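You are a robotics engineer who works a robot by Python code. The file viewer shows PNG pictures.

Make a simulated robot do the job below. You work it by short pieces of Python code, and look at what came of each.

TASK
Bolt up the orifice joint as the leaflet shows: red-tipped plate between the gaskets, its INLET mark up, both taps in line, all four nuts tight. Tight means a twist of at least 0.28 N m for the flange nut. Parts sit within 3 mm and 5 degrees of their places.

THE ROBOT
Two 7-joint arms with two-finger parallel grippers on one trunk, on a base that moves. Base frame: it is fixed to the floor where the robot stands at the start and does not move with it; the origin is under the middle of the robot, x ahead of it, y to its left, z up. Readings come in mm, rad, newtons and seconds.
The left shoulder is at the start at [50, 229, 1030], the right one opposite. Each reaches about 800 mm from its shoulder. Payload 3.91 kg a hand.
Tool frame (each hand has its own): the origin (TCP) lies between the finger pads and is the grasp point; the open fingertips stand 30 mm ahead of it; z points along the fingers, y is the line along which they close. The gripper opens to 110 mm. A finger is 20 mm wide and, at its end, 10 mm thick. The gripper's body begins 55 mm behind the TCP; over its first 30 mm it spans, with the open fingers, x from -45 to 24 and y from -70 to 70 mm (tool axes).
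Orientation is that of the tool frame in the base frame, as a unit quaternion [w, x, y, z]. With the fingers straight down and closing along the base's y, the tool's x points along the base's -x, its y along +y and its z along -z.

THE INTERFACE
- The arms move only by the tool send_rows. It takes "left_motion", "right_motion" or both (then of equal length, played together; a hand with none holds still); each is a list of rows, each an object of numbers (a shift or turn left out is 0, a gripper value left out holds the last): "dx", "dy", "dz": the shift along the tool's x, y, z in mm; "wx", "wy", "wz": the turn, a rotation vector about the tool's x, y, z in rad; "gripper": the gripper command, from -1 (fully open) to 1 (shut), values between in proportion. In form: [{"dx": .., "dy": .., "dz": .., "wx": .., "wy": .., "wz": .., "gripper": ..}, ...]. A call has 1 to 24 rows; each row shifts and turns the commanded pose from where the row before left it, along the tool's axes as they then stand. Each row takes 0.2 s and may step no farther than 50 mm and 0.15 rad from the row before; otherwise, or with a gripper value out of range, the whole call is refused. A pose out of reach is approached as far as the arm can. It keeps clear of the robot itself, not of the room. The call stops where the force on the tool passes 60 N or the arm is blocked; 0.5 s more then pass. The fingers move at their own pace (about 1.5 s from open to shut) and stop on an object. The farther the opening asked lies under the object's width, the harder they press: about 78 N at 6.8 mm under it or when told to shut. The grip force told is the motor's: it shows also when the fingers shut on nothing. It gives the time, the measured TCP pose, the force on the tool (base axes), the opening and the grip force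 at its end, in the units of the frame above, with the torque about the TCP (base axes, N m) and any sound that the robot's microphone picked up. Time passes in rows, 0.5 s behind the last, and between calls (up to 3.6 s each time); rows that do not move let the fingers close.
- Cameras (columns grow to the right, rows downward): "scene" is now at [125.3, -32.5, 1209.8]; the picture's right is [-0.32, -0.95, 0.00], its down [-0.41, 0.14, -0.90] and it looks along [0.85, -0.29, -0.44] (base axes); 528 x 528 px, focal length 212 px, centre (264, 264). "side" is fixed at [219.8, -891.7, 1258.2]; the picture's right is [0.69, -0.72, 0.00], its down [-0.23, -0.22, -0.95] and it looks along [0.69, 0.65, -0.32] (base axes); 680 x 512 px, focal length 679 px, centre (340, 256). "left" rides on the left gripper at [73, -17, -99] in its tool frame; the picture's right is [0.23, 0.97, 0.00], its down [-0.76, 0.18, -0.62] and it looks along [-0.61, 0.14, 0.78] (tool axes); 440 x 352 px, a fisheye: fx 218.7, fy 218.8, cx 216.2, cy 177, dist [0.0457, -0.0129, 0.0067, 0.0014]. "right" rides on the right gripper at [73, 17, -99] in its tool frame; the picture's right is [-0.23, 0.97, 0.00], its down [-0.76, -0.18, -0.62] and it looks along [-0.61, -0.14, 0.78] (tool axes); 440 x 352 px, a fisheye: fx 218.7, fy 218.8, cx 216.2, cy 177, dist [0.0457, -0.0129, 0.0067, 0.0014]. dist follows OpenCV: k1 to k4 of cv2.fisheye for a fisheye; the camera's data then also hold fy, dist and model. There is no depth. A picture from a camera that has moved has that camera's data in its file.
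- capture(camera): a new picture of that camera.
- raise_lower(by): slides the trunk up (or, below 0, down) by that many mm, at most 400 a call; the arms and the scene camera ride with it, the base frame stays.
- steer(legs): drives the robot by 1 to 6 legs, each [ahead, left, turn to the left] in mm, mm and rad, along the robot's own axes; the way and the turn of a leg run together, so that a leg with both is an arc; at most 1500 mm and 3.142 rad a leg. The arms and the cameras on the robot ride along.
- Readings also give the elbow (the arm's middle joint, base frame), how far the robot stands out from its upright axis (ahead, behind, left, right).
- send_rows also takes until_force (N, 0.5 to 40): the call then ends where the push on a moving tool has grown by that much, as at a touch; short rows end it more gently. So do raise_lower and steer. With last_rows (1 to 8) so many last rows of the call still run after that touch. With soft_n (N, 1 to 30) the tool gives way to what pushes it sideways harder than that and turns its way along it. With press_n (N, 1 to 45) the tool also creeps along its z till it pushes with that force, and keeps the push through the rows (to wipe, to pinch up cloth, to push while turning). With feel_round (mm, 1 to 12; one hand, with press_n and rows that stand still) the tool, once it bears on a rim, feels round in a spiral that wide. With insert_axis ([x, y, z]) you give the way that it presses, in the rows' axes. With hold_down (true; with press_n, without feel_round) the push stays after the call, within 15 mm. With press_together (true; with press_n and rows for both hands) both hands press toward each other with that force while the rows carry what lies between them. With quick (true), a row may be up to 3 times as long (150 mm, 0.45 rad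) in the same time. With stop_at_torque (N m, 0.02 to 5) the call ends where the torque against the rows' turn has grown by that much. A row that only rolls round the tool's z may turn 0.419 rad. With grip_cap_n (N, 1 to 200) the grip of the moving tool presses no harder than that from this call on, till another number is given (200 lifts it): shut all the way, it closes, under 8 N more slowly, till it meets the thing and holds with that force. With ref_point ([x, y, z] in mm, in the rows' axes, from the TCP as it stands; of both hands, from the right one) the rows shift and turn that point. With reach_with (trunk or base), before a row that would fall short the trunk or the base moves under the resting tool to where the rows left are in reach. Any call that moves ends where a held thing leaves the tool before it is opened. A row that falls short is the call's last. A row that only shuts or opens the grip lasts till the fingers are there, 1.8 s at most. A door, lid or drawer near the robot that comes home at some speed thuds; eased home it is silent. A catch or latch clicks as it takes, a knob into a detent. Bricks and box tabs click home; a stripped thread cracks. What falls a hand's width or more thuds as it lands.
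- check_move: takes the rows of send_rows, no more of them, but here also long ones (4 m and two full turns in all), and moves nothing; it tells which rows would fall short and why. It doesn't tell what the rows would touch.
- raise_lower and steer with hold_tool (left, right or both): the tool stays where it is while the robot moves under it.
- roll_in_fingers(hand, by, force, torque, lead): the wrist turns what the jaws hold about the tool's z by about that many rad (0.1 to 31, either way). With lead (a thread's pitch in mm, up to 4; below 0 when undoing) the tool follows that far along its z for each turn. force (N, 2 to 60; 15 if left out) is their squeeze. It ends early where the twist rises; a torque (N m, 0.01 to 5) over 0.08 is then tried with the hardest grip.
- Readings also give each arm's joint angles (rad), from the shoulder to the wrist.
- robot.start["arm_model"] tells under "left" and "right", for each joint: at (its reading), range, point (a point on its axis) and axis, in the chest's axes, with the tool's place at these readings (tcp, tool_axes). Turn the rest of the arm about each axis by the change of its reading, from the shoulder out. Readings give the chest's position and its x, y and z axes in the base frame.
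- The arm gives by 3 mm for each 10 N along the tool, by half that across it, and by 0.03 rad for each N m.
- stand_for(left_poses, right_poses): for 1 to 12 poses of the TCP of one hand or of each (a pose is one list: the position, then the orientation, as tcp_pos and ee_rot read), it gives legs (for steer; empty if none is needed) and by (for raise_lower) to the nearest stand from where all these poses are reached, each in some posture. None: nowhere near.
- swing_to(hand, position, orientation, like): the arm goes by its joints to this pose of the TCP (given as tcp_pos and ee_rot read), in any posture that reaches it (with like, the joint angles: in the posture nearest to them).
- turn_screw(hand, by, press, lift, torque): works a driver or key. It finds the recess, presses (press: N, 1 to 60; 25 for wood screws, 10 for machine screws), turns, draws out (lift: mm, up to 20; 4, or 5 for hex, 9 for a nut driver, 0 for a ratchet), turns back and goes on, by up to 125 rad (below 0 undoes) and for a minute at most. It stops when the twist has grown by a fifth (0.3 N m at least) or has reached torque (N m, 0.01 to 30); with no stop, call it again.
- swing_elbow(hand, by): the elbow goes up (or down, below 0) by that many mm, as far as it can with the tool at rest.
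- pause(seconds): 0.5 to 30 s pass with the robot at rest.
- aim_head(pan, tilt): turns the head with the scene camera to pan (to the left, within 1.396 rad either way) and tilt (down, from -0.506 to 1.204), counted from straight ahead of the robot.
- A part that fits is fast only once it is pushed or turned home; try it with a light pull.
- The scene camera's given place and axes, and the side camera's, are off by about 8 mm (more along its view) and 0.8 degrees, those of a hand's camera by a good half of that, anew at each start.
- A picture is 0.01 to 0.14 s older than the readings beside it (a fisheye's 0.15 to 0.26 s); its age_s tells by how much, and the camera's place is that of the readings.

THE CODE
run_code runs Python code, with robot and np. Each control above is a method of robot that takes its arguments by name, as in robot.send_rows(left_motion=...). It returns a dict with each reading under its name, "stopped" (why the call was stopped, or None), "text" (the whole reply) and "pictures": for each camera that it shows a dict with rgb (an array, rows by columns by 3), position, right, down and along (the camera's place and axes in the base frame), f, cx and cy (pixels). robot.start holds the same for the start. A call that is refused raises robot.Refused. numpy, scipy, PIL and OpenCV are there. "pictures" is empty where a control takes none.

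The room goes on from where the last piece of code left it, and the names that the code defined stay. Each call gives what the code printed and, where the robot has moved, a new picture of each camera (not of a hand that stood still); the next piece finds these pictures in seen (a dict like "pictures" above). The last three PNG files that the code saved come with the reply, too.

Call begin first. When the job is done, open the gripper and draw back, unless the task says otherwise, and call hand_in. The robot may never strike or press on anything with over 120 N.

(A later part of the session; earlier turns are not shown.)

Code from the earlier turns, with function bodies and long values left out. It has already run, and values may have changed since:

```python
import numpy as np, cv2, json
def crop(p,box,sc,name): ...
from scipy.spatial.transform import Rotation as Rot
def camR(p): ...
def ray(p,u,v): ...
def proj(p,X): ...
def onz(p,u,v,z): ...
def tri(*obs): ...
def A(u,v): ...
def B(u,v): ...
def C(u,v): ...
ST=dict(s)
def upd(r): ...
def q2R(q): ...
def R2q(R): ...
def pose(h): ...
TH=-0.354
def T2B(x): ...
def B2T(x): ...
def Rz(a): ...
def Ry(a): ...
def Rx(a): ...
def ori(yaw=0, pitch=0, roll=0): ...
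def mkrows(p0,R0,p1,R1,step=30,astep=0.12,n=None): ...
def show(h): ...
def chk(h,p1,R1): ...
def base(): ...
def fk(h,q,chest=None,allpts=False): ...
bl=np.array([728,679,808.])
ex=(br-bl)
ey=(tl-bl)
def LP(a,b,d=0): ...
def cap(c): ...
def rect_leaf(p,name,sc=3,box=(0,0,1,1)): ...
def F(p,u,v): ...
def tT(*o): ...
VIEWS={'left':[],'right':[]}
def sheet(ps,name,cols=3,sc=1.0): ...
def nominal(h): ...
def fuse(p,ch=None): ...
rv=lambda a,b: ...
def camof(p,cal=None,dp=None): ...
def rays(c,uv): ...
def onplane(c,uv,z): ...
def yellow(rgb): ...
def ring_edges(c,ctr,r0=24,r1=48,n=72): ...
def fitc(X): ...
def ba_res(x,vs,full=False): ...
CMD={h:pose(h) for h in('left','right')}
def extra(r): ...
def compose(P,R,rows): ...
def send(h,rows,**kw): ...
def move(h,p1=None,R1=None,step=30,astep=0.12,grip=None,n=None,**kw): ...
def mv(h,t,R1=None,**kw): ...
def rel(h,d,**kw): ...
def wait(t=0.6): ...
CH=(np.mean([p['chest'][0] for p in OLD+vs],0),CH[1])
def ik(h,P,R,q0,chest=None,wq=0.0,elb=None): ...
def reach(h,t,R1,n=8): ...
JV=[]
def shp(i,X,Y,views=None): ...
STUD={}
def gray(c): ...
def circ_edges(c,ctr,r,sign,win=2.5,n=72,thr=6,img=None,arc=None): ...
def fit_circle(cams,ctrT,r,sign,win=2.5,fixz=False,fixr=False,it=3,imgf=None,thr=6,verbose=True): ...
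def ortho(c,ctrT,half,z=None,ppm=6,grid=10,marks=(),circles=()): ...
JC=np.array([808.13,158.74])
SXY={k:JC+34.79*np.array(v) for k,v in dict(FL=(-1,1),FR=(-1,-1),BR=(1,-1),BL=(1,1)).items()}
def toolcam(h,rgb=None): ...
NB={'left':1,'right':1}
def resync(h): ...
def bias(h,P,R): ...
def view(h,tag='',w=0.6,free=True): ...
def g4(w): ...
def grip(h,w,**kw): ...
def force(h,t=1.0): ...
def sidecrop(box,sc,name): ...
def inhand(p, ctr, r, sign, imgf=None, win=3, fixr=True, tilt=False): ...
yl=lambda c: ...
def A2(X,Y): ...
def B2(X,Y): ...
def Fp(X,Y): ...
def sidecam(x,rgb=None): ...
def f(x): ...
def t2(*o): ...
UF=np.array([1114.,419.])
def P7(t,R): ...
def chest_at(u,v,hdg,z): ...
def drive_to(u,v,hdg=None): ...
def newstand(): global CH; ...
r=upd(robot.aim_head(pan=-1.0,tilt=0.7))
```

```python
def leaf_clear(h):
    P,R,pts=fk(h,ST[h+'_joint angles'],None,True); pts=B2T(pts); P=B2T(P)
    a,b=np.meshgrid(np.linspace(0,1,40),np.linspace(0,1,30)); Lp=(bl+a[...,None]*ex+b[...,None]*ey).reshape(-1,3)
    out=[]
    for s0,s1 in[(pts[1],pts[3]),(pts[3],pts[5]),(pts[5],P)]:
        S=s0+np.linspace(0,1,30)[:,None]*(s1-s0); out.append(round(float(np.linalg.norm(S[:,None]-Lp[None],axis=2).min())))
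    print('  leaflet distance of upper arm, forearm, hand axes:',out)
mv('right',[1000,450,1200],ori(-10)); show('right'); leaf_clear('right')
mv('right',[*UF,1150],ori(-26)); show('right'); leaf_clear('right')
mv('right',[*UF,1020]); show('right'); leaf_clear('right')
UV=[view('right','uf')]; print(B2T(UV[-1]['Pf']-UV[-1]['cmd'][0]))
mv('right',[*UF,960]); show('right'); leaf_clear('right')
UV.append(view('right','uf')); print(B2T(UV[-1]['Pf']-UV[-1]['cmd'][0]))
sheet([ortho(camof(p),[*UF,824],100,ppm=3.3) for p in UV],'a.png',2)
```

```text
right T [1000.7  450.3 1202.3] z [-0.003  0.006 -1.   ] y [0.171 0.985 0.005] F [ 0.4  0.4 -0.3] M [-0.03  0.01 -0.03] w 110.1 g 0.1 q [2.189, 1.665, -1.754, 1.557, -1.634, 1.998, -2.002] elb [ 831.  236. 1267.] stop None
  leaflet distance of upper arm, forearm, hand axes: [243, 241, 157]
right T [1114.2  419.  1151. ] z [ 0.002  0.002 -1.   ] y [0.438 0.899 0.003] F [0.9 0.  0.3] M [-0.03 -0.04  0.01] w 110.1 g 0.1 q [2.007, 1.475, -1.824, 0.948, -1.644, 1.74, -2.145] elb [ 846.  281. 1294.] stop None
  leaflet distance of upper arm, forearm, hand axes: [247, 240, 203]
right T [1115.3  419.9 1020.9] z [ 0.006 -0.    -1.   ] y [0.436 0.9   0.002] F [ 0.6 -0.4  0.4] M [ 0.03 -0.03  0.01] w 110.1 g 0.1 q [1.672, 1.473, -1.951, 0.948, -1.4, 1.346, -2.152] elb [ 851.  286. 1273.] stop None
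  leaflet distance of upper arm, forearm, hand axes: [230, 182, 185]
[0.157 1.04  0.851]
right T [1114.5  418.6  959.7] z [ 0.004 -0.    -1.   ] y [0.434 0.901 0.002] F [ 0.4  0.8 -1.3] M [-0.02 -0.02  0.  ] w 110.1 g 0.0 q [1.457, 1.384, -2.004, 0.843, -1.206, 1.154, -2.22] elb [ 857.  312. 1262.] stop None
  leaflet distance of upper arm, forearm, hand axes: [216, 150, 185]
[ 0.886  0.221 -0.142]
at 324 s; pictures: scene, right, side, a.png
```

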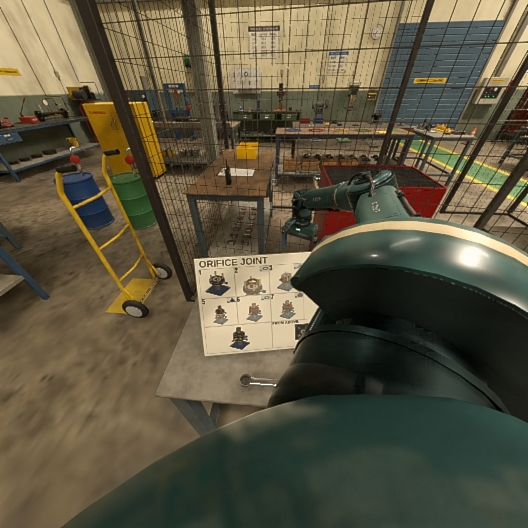

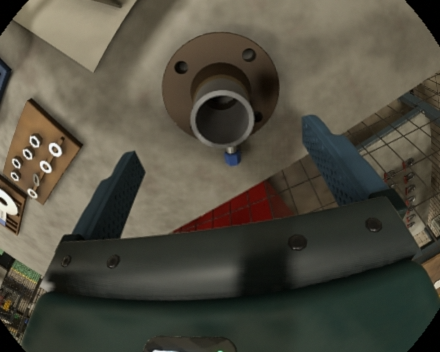

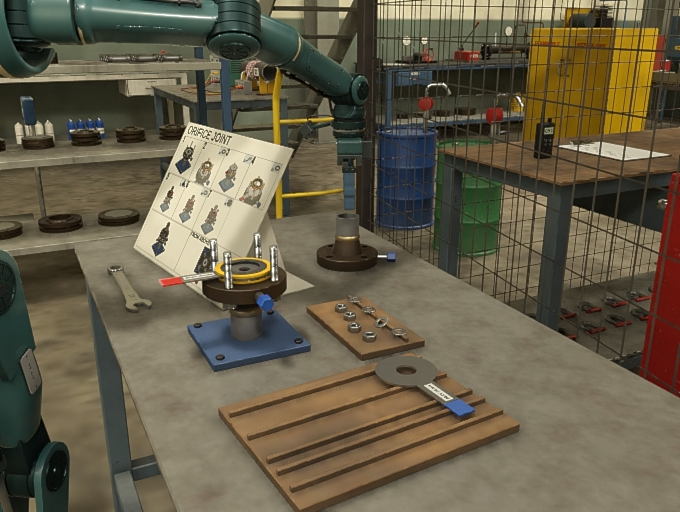

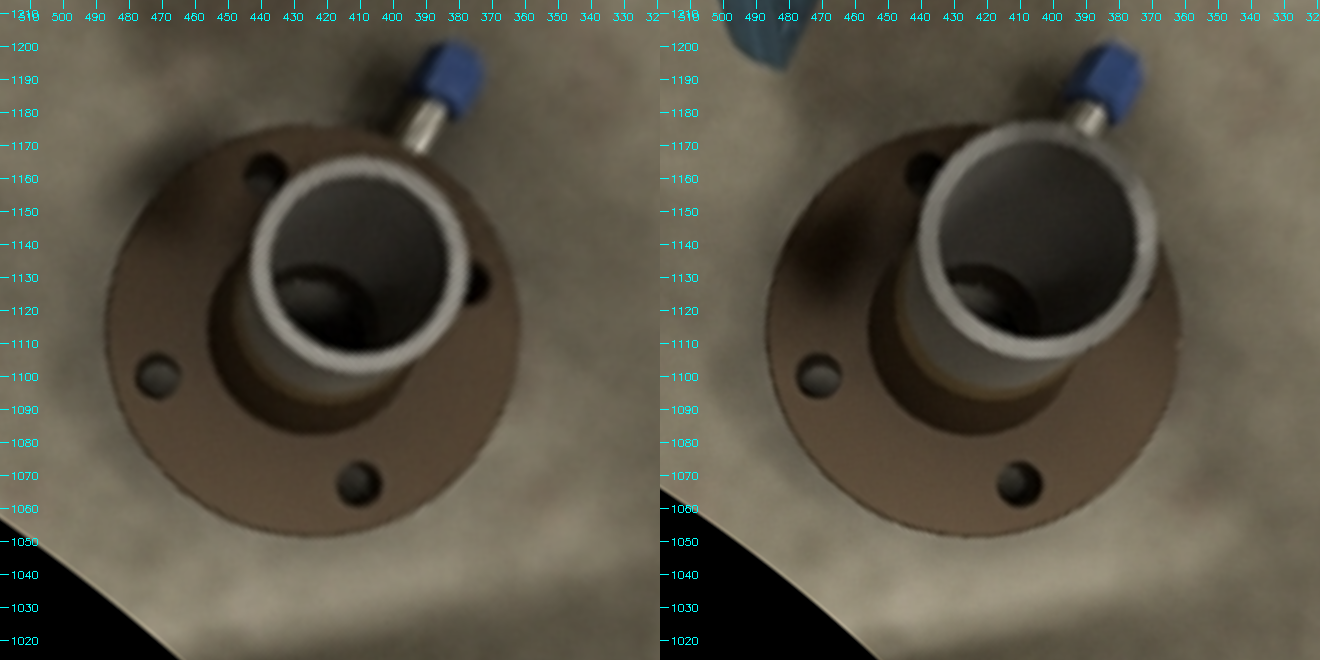

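```python
mv('right',[1114,424,975],ori(-116)); leaf_clear('right'); UV.append(view('right','uf'))
mv('right',[1114,424,975],ori(-200)); leaf_clear('right'); UV.append(view('right','uf'))
cams=[camof(p) for p in UV]
pt,_=fit_circle(cams,[1114,424,901],24.1,-1,win=3)
pt2,_=fit_circle(cams,pt,20.4,1,win=2)
fo,_=fit_circle(cams,[1114,424,824],63,1,win=3,thr=4)
HH=[]
for k in range(4):
    a=np.radians(-28.5+45+90*k); h0=np.r_[fo[:2]+49.2*np.array([np.cos(a),np.sin(a)]),824]
    use=[c for c in cams if np.dot(B2T(c['position'])[:2]-fo[:2],h0[:2]-fo[:2])>0]
    hh,rr=fit_circle(use,h0,7,1,win=2.0,thr=4,fixz=len(use)<2); HH.append(hh); print('   ',len(use),np.degrees(np.arctan2(hh[1]-fo[1],hh[0]-fo[0]))-45-90*k,np.linalg.norm(hh[:2]-fo[:2]))
sheet([ortho(c,fo,80,ppm=4,circles=[(h[0],h[1],7) for h in HH]) for c in cams],'a.png',2)
```

```text
leaflet distance of upper arm, forearm, hand axes: [220, 158, 185]
  leaflet distance of upper arm, forearm, hand axes: [223, 161, 187]
circle [1114.6   423.93  899.03] r 24.14 n [72, 66, 70, 65] mad 0.2
circle [1114.64  423.99  899.2 ] r 20.17 n [72, 72, 72, 72] mad 0.11
circle [1114.52  424.    821.46] r 63.63 n [68, 68, 57, 63] mad 0.21
circle [1161.78  437.87  824.9 ] r 6.87 n [68, 70] mad 0.1
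    2 -28.648003521322877 49.25943871392167
circle [1100.36  470.95  822.51] r 7.04 n [72, 72, 72] mad 0.2
    3 -28.21539668403497 49.035559477477676
circle [1067.23  411.01  827.7 ] r 6.84 n [72, 72] mad 0.1
    2 -389.6407750768767 49.03232011799363
circle [1128.93  377.06  824.  ] r 6.88 n [72] mad 0.1
    1 -387.9285519388186 49.10063694758758
at 331 s; pictures: scene, right, side, a.png
```

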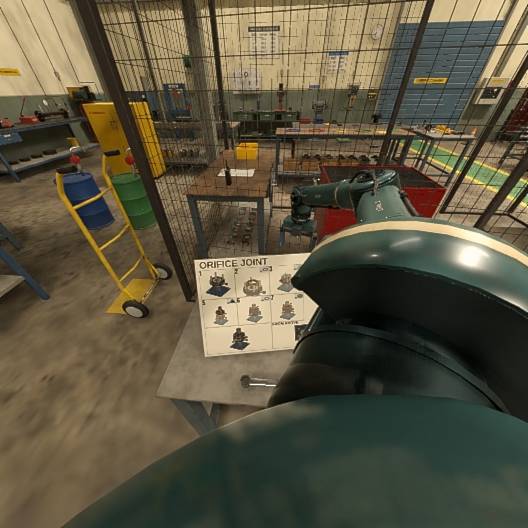

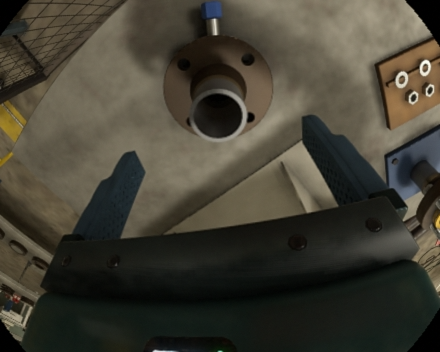

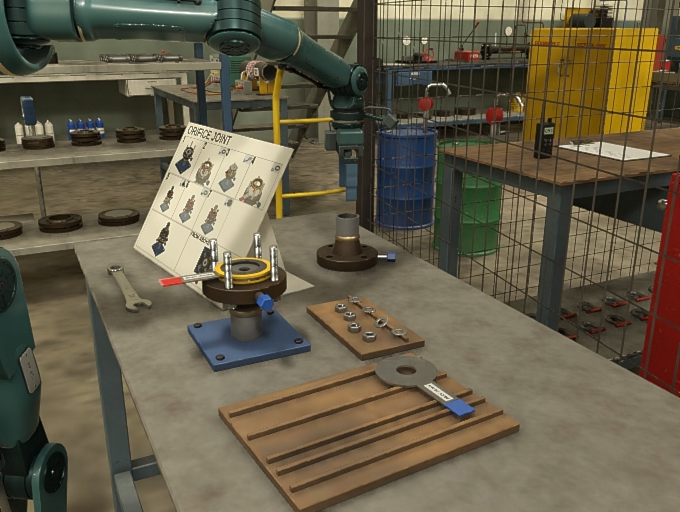

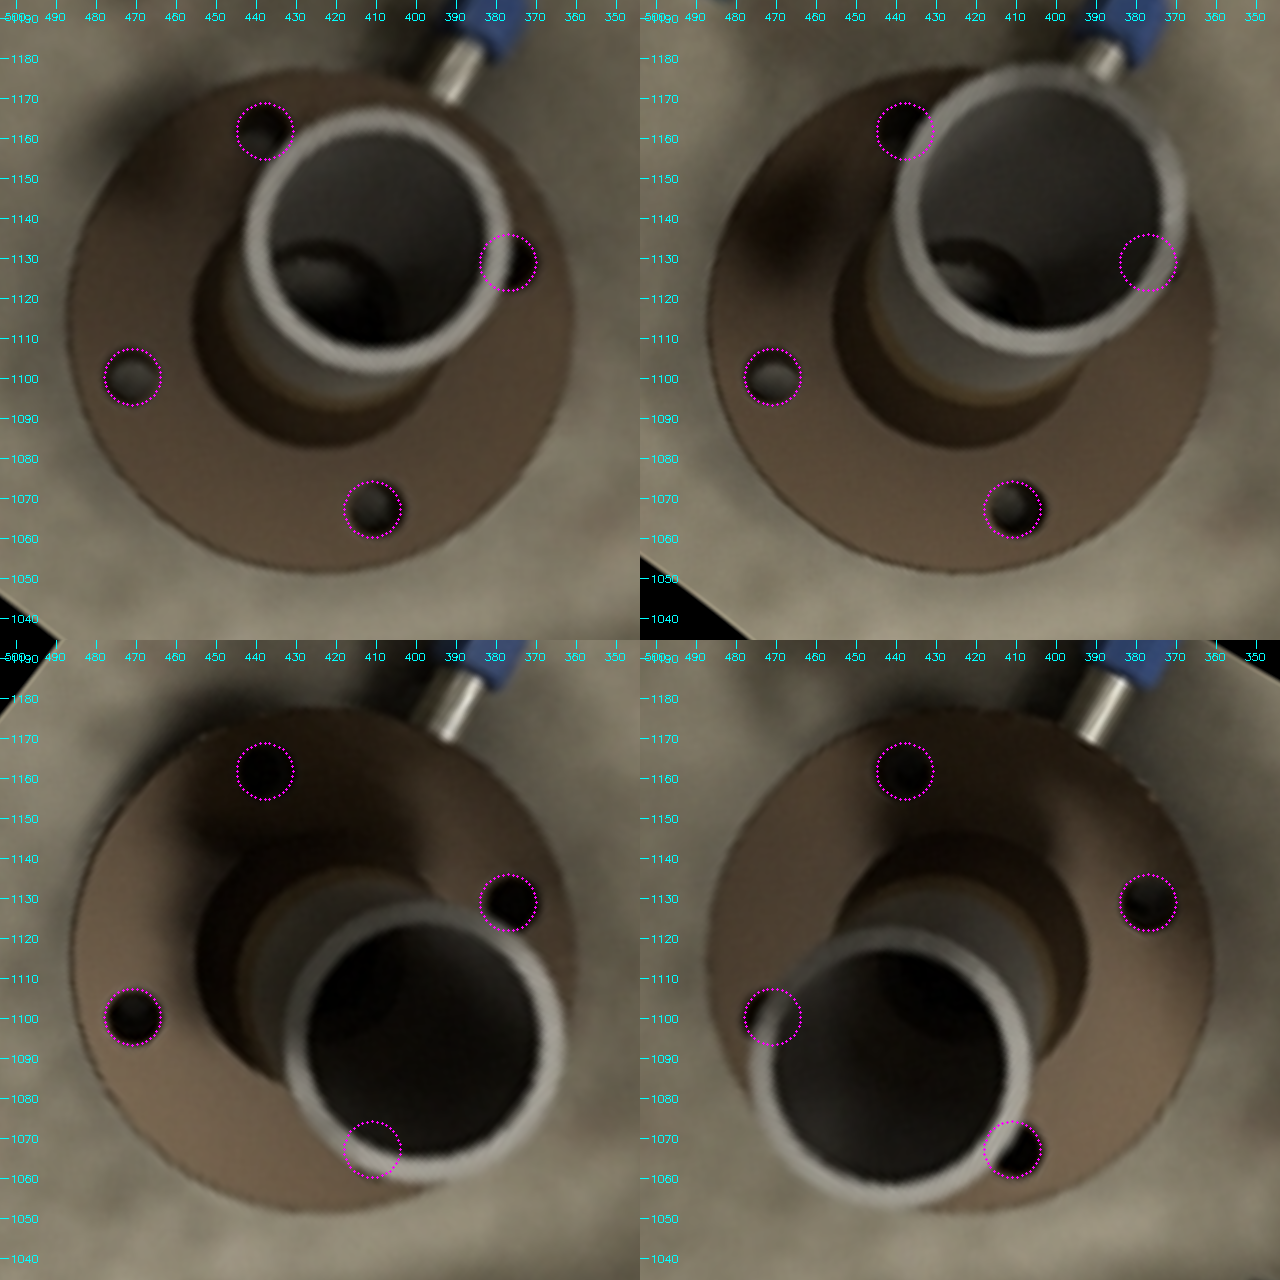

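```python
UF=np.array([1114.57,423.97]); UA=-28.5
mv('right',[*UF,975],ori(-110),grip=g4(72))
mv('right',[*UF,975],ori(UA))
mv('right',[*UF,935]); leaf_clear('right')
p=view('right'); ih,_=inhand(p,[0,0,36],20.17,1); print(ih)
mv('right',[*UF,891],step=6,until_force=5); leaf_clear('right'); show('right')
p=view('right'); ih,_=inhand(p,[0,0,-8],20.17,1); print(ih, inhand(p,[0,0,69],63.63,0))
sidecrop((270,80,420,290),4.5,'b.png')
```

```text
leaflet distance of upper arm, forearm, hand axes: [200, 132, 186]
[ 0.06   0.545 35.952]
  leaflet distance of upper arm, forearm, hand axes: [176, 102, 185]
right T [1113.6  423.5  891.3] z [ 0.     0.002 -1.   ] y [0.477 0.879 0.002] F [ 0.7  0.4 -0.2] M [ 0.01  0.01 -0.02] w 71.6 g 0.0 q [1.115, 1.246, -1.82, 0.653, -1.077, 1.056, -2.267] elb [ 860.  343. 1220.] stop None
[-1.243  0.516 -7.99 ] (array([-1.422,  0.278, 70.171]), np.float64(63.62998609361632))
at 343 s; pictures: scene, right, side, b.png
```

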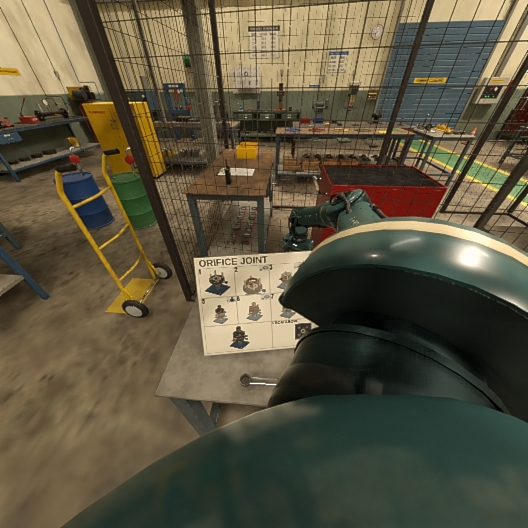

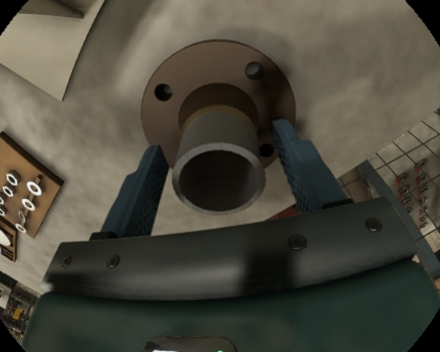

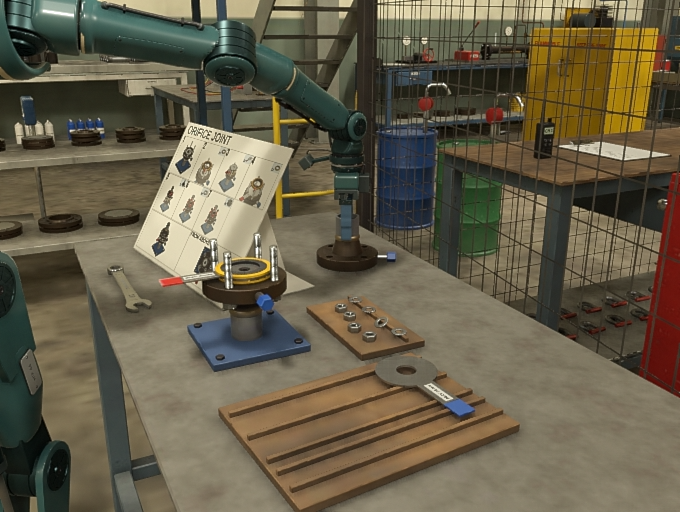

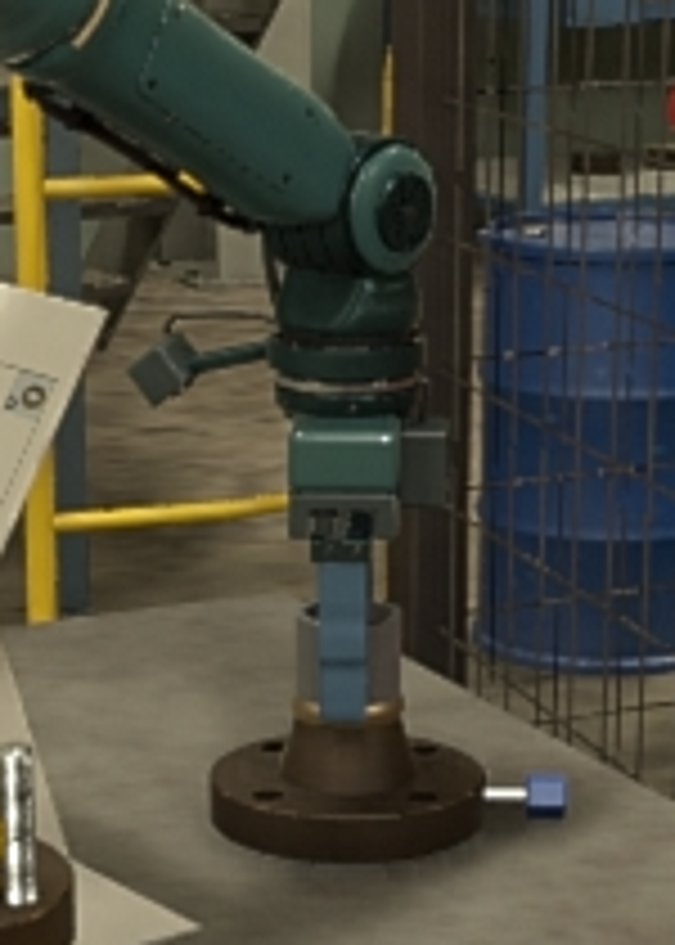

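```python
send('right',[dict(dx=-1.2,dy=0.4,dz=-0.5)])
grip('right',0,grip_cap_n=15); wait(); show('right')
grip('right',0,grip_cap_n=200); wait(); show('right')
def flange_inhand(p,verbose=True):
    a,_=inhand(p,[0,0,-8],20.17,1); b,_=inhand(p,[0,0,70],63.63,0)
    zt=a[2]+77.1
    hs=[inhand(p,[b[0]+34.8,b[1]+sy*34.8,zt],7,1,win=2,fixr=False)[0] for sy in(1,-1)]
    mid=(hs[0]+hs[1])/2; d=hs[0]-hs[1]; ang=np.degrees(np.arctan2(-d[0],d[1]))
    n=np.array([d[1],-d[0]]); n/=np.linalg.norm(n); ctr=mid[:2]-34.79*n
    if verbose: print('pipe',a.round(2),'rim',b.round(2),'holes',hs[0].round(2),hs[1].round(2),'dist',np.linalg.norm(d).round(2),'ang',ang.round(2),'ctr',ctr.round(2))
    return a,ctr,zt,ang
p=view('right',free=False); FI0=flange_inhand(p)
rel('right',[0,0,30],step=3); show('right'); print(force('right'))
p=view('right',free=False); flange_inhand(p); print(B2T(p['P']-CMD['right'][0]),B2T(rv(p['R'],CMD['right'][1])))
sidecrop((270,80,420,290),4.5,'b.png')
```

```text
right T [1115.9  424.6  892. ] z [ 0.002 -0.    -1.   ] y [0.477 0.879 0.001] F [-0.3 -1.   0.3] M [-0.06  0.11  0.  ] w 48.1 g 18.0 q [1.112, 1.237, -1.817, 0.632, -1.072, 1.061, -2.278] elb [ 860.  346. 1218.] stop None
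right T [1115.8  424.5  892. ] z [ 0.002 -0.    -1.   ] y [0.477 0.879 0.001] F [-1.3  0.3  0.4] M [-0.03  0.02  0.02] w 47.7 g 76.2 q [1.112, 1.237, -1.817, 0.632, -1.073, 1.061, -2.278] elb [ 860.  346. 1218.] stop None
pipe [ 0.49  0.04 -7.54] rim [ 0.34 -0.13 70.32] holes [35.19 34.66 69.56] [ 34.91 -35.09  69.56] dist 69.75 ang -0.23 ctr [ 0.26 -0.08]
right T [1115.4  424.2  922.1] z [-0.002  0.    -1.   ] y [ 0.477  0.879 -0.001] F [ -0.6   0.8 -20.7] M [ 0.03  0.01 -0.01] w 47.7 g 76.1 q [1.22, 1.328, -1.815, 0.771, -1.187, 1.112, -2.197] elb [ 860.  323. 1242.] stop None
[  0.17    0.031 -21.88 ]
pipe [ 0.55  0.04 -7.59] rim [ 0.31 -0.12 70.42] holes [35.12 34.7  69.51] [ 34.96 -35.08  69.51] dist 69.78 ang -0.13 ctr [ 0.25 -0.12]
[-0.594  0.48   0.255] [-1.135  3.205 -0.494]
at 353 s; pictures: scene, right, side, b.png
```

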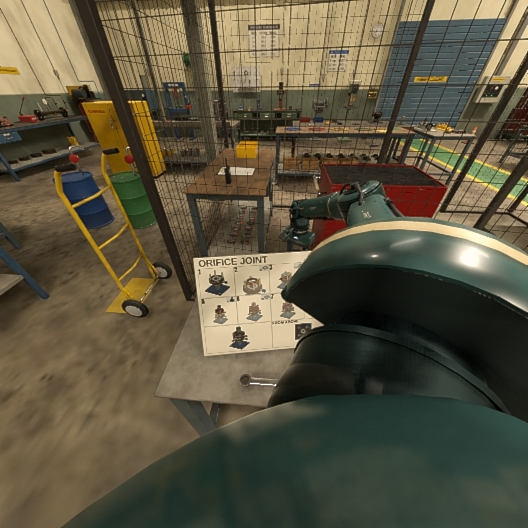

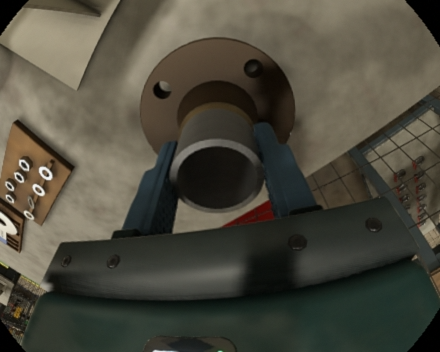

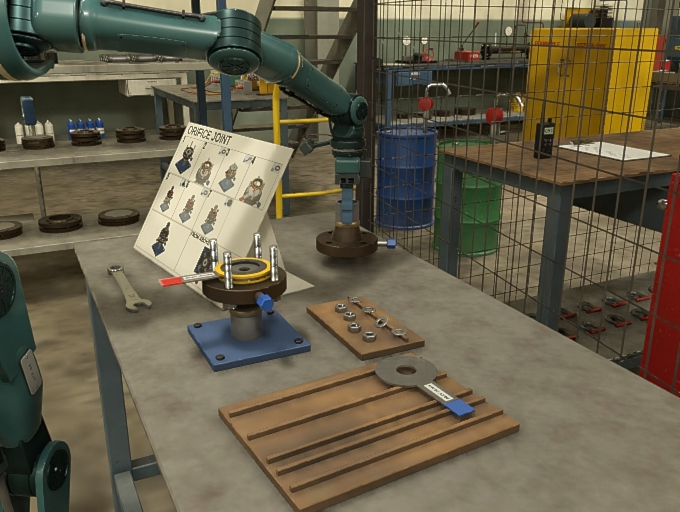

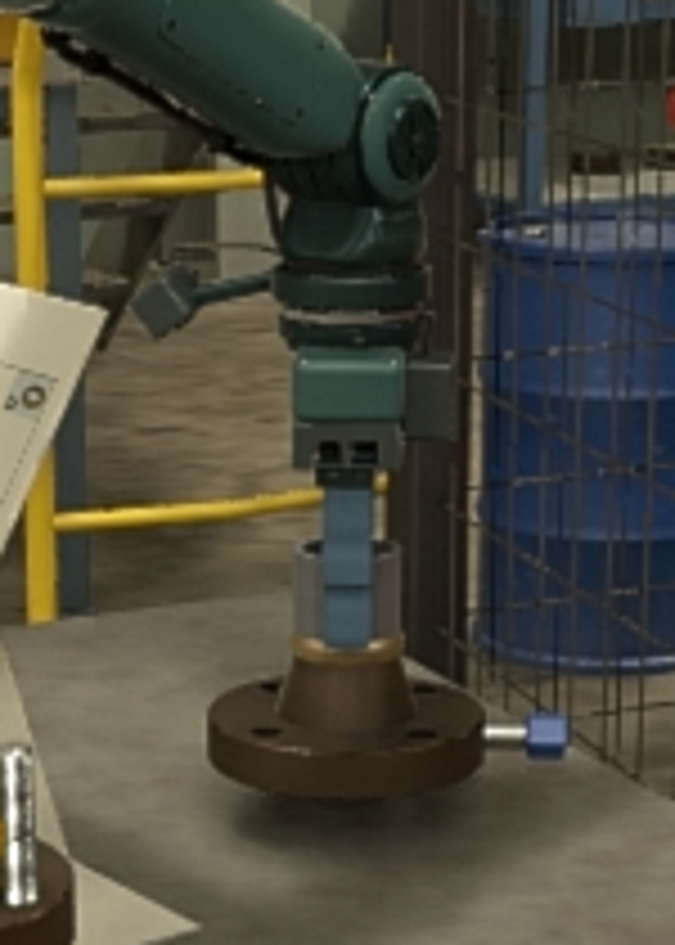

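```python
mv('right',[1114,424,1210],step=20); show('right'); leaf_clear('right')
mv('right',[820,470,1210],ori(-28.5),step=20); show('right')
p=view('right',free=False); flange_inhand(p)
drive_to(290,220,30)
drive_to(332,220)
r=upd(robot.raise_lower(by=-90)); extra(r); base()
r=upd(robot.aim_head(pan=-0.55,tilt=0.7)); extra(r)
newstand(); show('right'); show('left')
p=view('right',free=True); flange_inhand(p)
```

```text
right T [1115.4  425.4 1210.5] z [-0.002  0.    -1.   ] y [ 0.477  0.879 -0.001] F [  0.4   0.7 -22.1] M [-0.    0.01 -0.01] w 47.7 g 76.7 q [1.778, 1.395, -1.304, 0.864, -1.864, 1.95, -2.143] elb [ 856.  309. 1295.] stop None
  leaflet distance of upper arm, forearm, hand axes: [248, 248, 238]
right T [ 819.3  471.2 1210.7] z [-0.002  0.    -1.   ] y [ 0.477  0.879 -0.001] F [  0.2  -0.  -21.7] M [0.01 0.04 0.02] w 47.7 g 76.5 q [1.625, 1.815, -1.157, 2.255, -1.272, 1.937, -1.068] elb [ 803.  189. 1287.] stop None
pipe [ 0.54  0.05 -7.63] rim [ 0.23 -0.23 70.44] holes [36.69 32.16 69.47] [ 34.8  -35.2   69.47] dist 67.38 ang -1.61 ctr [ 0.97 -0.55]
chest T [ 288.6  214.9 1283.1] heading rel 29.93 axes [[0.9859, 0.1676, -0.0006], [-0.1676, 0.9858, 0.0019], [0.001, -0.0018, 1.0]] out [366.0, 295.0, 559.0, 599.0] trunk [-504.0, -1.0] xyh [345.3, 101.5, 0.164]
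chest T [ 332.9  220.8 1283.4] heading rel 29.96 axes [[0.9858, 0.1681, -0.0022], [-0.1681, 0.9858, 0.0021], [0.0026, -0.0017, 1.0]] out [368.0, 295.0, 559.0, 599.0] trunk [-504.0, -1.0] xyh [387.4, 91.4, 0.169]
chest T [ 331.8  220.3 1194.8] heading rel 29.96 axes [[0.9858, 0.1681, -0.0007], [-0.1681, 0.9858, 0.0014], [0.001, -0.0013, 1.0]] out [366.0, 295.0, 560.0, 598.0] trunk [-414.0, 89.0] xyh [387.5, 91.4, 0.169]
right T [ 755.5  -21.  1122.1] z [-0.003 -0.001 -1.   ] y [ 0.872  0.49  -0.003] F [  0.3  -0.2 -20.8] M [ 0.06 -0.01  0.01] w 47.7 g 76.5 q [1.623, 1.813, -1.154, 2.255, -1.272, 1.937, -1.068] elb [ 589. -243. 1200.] stop None
left T [ 469.4  619.6 1237.1] z [-0.002  0.004 -1.   ] y [-0.502  0.865  0.004] F [ 0.4 -0.3  0.9] M [0.02 0.02 0.  ] w 109.9 g 0.0 q [2.283, 1.122, -1.569, 2.019, -0.977, 1.991, -2.112] elb [ 224.  736. 1292.] stop None
pipe [ 0.51  0.08 -7.53] rim [ 0.33 -0.22 70.12] holes [35.25 34.64 69.57] [ 34.93 -35.11  69.57] dist 69.75 ang -0.26 ctr [ 0.3  -0.07]
at 370 s; pictures: scene, right, left, side
```

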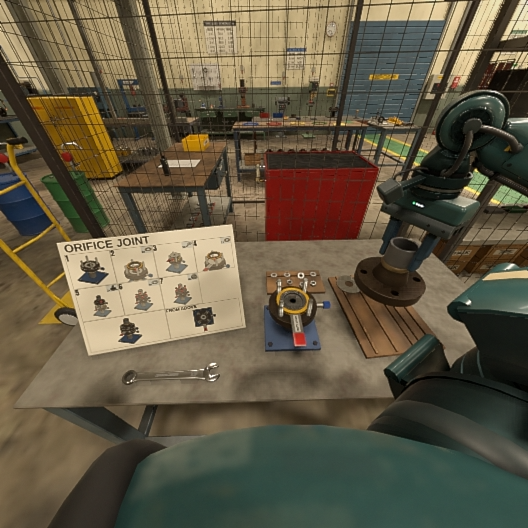

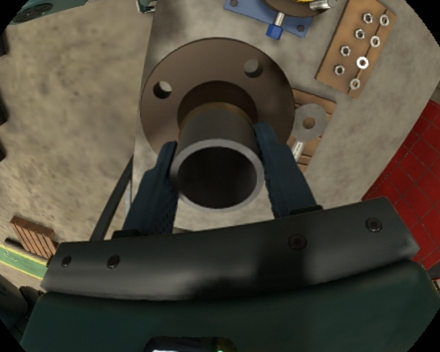

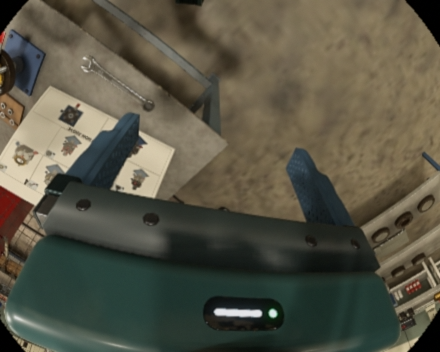

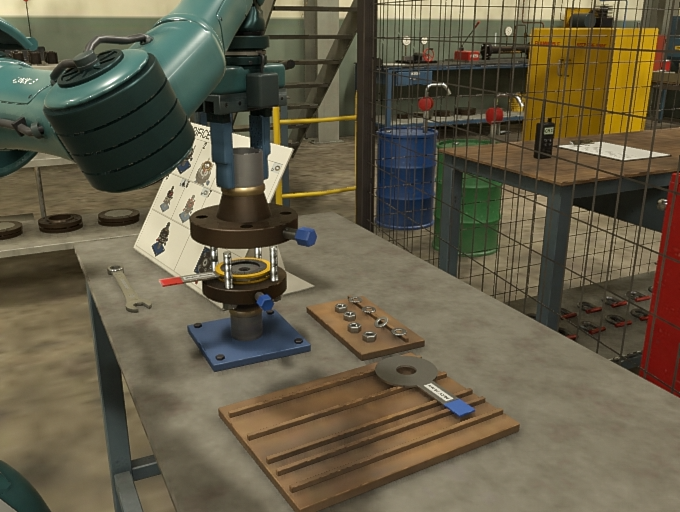

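```python
_fuse=fuse
def fuse(p,ch=None): return _fuse(p,None)
def resync(h):
    P1,R1=pose(h); P3,R3=fk(h,ST[h+'_joint angles'])
    CMD[h]=((P1+P3)/2,Rot.from_matrix(np.array([R1,R3])).mean().as_matrix()); NB[h]=1
if reach('right',[*JC,1100],ori(-90)):
    mv('right',[*JC,1100],ori(-90),step=15); show('right')
    p=view('right'); flange_inhand(p); print(B2T(p['Pf']-p['cmd'][0]),B2T(rv(p['R'],p['cmd'][1])))
    mv('right',[*JC,1072],ori(-90),step=8); show('right')
    p=view('right'); flange_inhand(p); print(B2T(p['Pf']-p['cmd'][0]),B2T(rv(p['R'],p['cmd'][1])))
    sidecrop((150,140,330,330),5,'b.png')
    crop(p,(120,20,320,160),6,'a.png')
```

```text
right T [ 808.4  158.2 1098.9] z [ 0.003  0.    -1.   ] y [ 1.    -0.001  0.003] F [ -0.   -0.9 -21.4] M [0.02 0.03 0.01] w 47.7 g 76.6 q [1.574, 1.161, -1.234, 2.049, -1.412, 1.871, -0.134] elb [ 749. -124. 1197.] stop None
pipe [ 0.55  0.09 -7.63] rim [-0.3  -0.3  68.78] holes [35.1  34.68 69.47] [ 34.97 -35.01  69.47] dist 69.69 ang -0.11 ctr [ 0.25 -0.1 ]
[ 1.72  -0.288 -0.477] [ 0.861 -3.045  1.623]
right T [ 809.1  157.2 1071.6] z [ 0.003  0.001 -1.   ] y [1.    0.001 0.003] F [ -0.1  -1.3 -21.6] M [ 0.04 -0.   -0.02] w 47.7 g 76.5 q [1.513, 1.18, -1.258, 2.079, -1.468, 1.806, -0.143] elb [ 745. -126. 1192.] stop None
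pipe [ 0.55  0.08 -7.64] rim [ 0.09 -0.23 69.94] holes [35.14 34.68 69.46] [ 34.97 -35.08  69.46] dist 69.75 ang -0.14 ctr [ 0.27 -0.11]
[ 0.995 -0.873 -0.551] [ 0.875 -3.269  1.473]
at 376 s; pictures: scene, right, side, b.png, a.png
```

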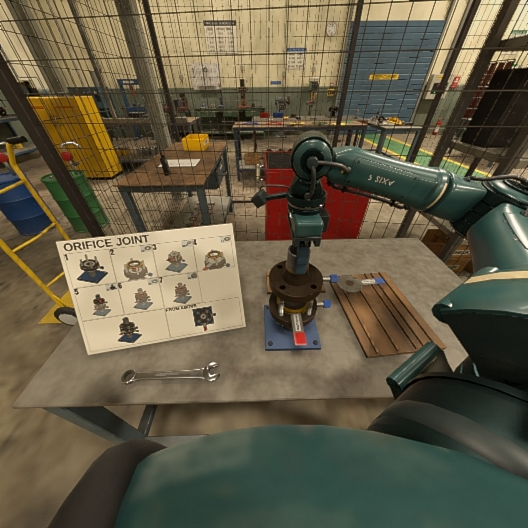

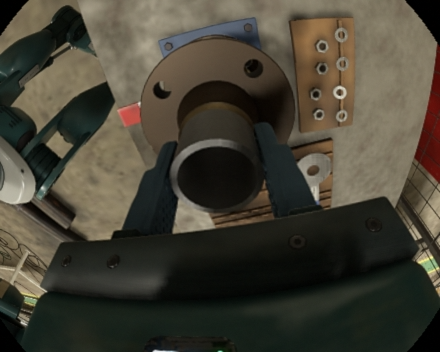

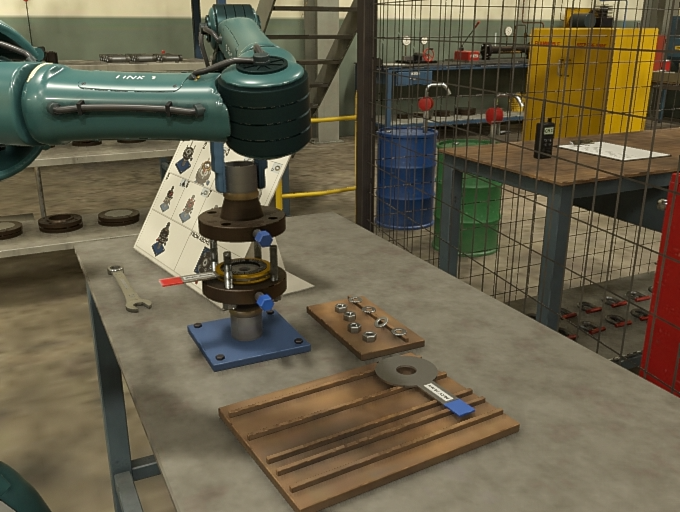

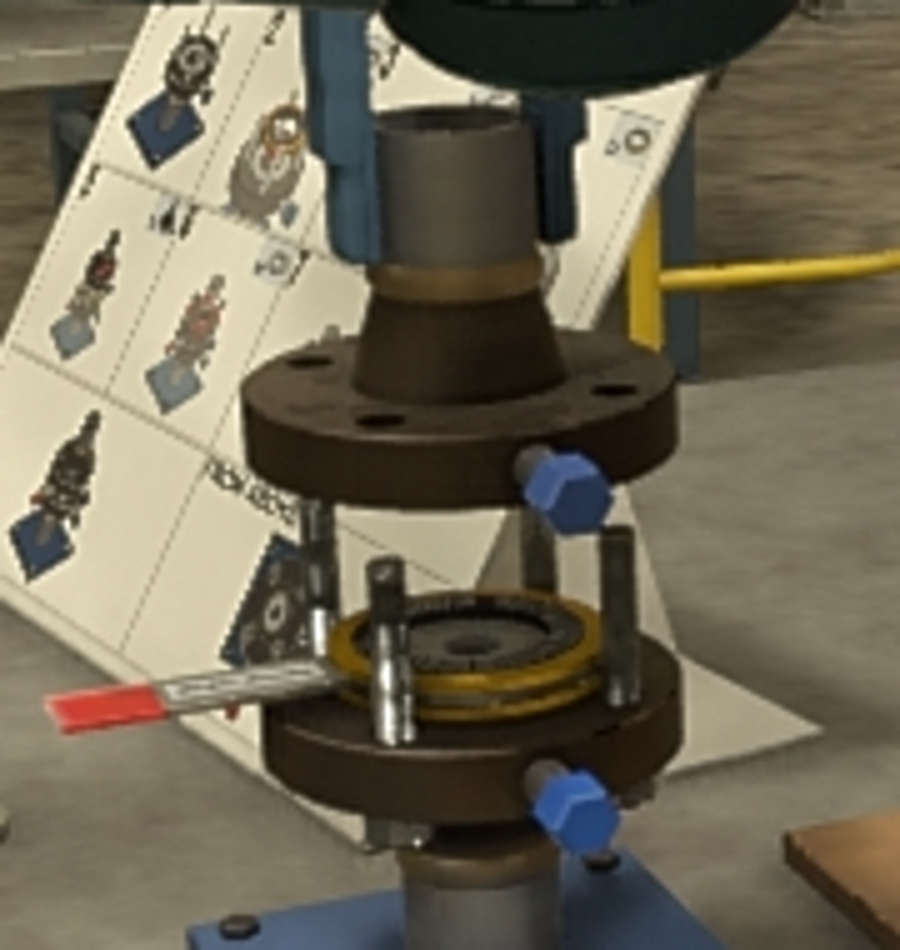

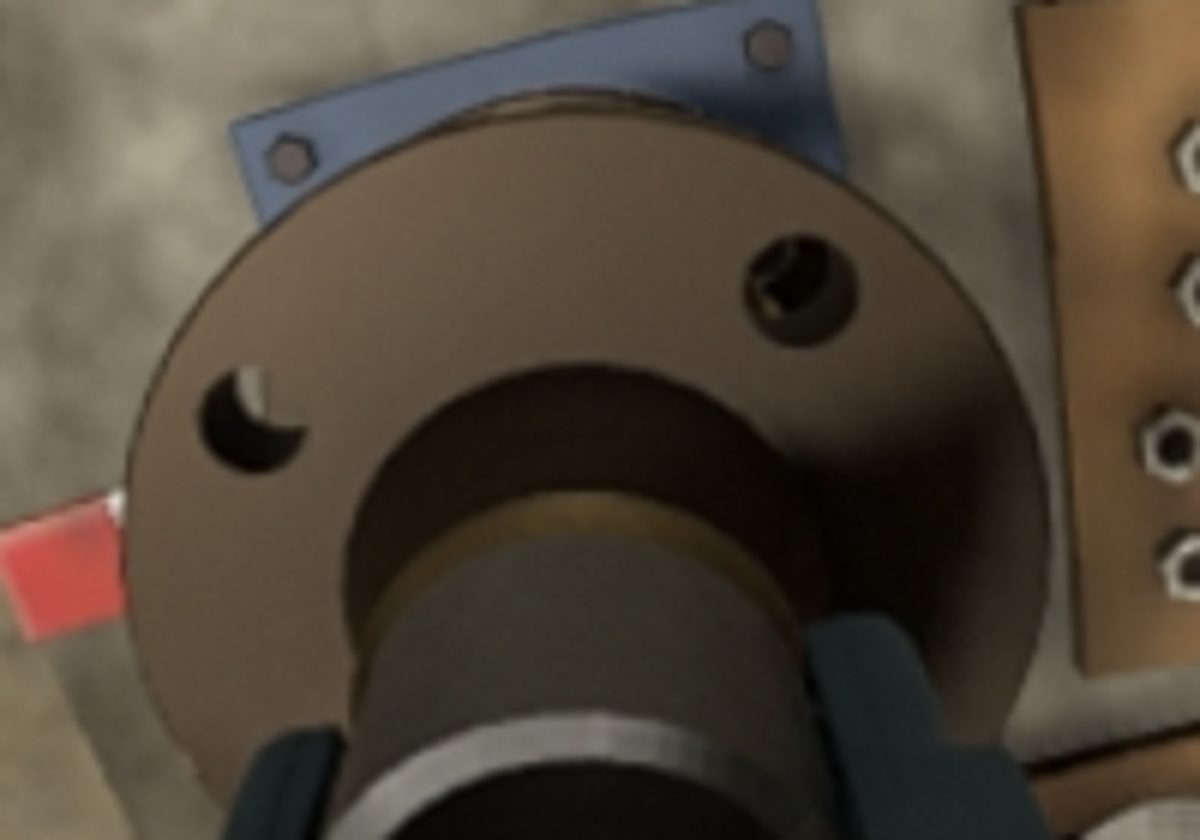

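```python
cJ=[camof(p) for p in JV]
def blue(c):
    a=np.asarray(c['rgb']).astype(float); return a[...,2]-a[...,0]
b0,e=tri(shp(0,425,59),shp(3,924,618)); b1,e1=tri(shp(3,1128,567),shp(4,257,1086)); print(B2T(b0),e,B2T(b1),e1)
BOLT=[]
for b,idx in[(b0,[0,2,3]),(b1,[3,4])]:
    X,r_=fit_circle([cJ[i] for i in idx],B2T(b),6,1,win=3,imgf=blue,thr=2); BOLT.append((X,r_))
def flange_world(p):
    c=camof(p); off=[]
    for X,r_ in BOLT:
        Y,_=fit_circle([c],X,r_,1,win=3,imgf=blue,thr=2,fixz=True,verbose=False); off.append(Y[:2]-X[:2])
    ctr=B2T(p['P']+p['R']@np.array([0.22,-0.12,91.5]))
    hs=[B2T(p['P']+p['R']@np.array(h))[:2] for h in([35.15,34.66,69.5],[34.96,-35.09,69.5])]
    d=hs[0]-hs[1]
    print('ctr-JC',(ctr[:2]-JC).round(2),'z',ctr[2].round(1),'bolt offs',np.round(off,2).tolist(),'=> err',(ctr[:2]-JC-np.mean(off,0)).round(2),'hole line deg',np.degrees(np.arctan2(d[1],d[0])).round(2),'tilt',B2T(p['R'][:,2]).round(4))
    return ctr[:2]-JC-np.mean(off,0)
flange_world(VIEWS['right'][-2]); flange_world(VIEWS['right'][-1])
mv('right',[JC[0],JC[1]-0.2,1064],ori(-90),step=4); p=view('right'); flange_world(p)
mv('right',[JC[0],JC[1]-0.2,1057],ori(-90),step=4); p=view('right'); flange_world(p)
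print({k:(v[:2]-SXY[k]).round(2) for k,v in STUD.items()})
crop(p,(120,20,320,160),6,'a.png'); sidecrop((150,140,330,330),5,'b.png')
```

```text
[747.796 219.492 813.671] [0.1, 0.1] [868.68  219.737 810.428] [0.7, 0.7]
circle [747.1  219.47 815.04] r 5.9 n [72, 60, 72] mad 0.21
circle [868.62 219.69 814.41] r 5.9 n [72, 72] mad 0.3
ctr-JC [1.3  0.11] z 1008.2 bolt offs [[-0.57, 0.19], [-0.08, -0.04]] => err [1.63 0.03] hole line deg 0.25 tilt [ 0.003  0.001 -1.   ]
ctr-JC [ 0.8  -0.25] z 980.2 bolt offs [[-0.04, 0.19], [0.45, -0.12]] => err [ 0.6  -0.28] hole line deg 0.24 tilt [ 0.003  0.001 -1.   ]
ctr-JC [ 0.32 -0.4 ] z 971.9 bolt offs [[0.08, 0.54], [0.48, 0.31]] => err [ 0.04 -0.82] hole line deg 0.19 tilt [ 0.003  0.001 -1.   ]
ctr-JC [ 0.48 -0.25] z 964.9 bolt offs [[-0.56, -0.29], [0.06, -0.48]] => err [0.73 0.13] hole line deg 0.28 tilt [ 0.002  0.    -1.   ]
{'FL': array([-0.04, -0.08]), 'FR': array([ 0.05, -0.19]), 'BR': array([-0.18,  0.07]), 'BL': array([0.2 , 0.15])}
at 378 s; pictures: scene, right, side, a.png, b.png
```

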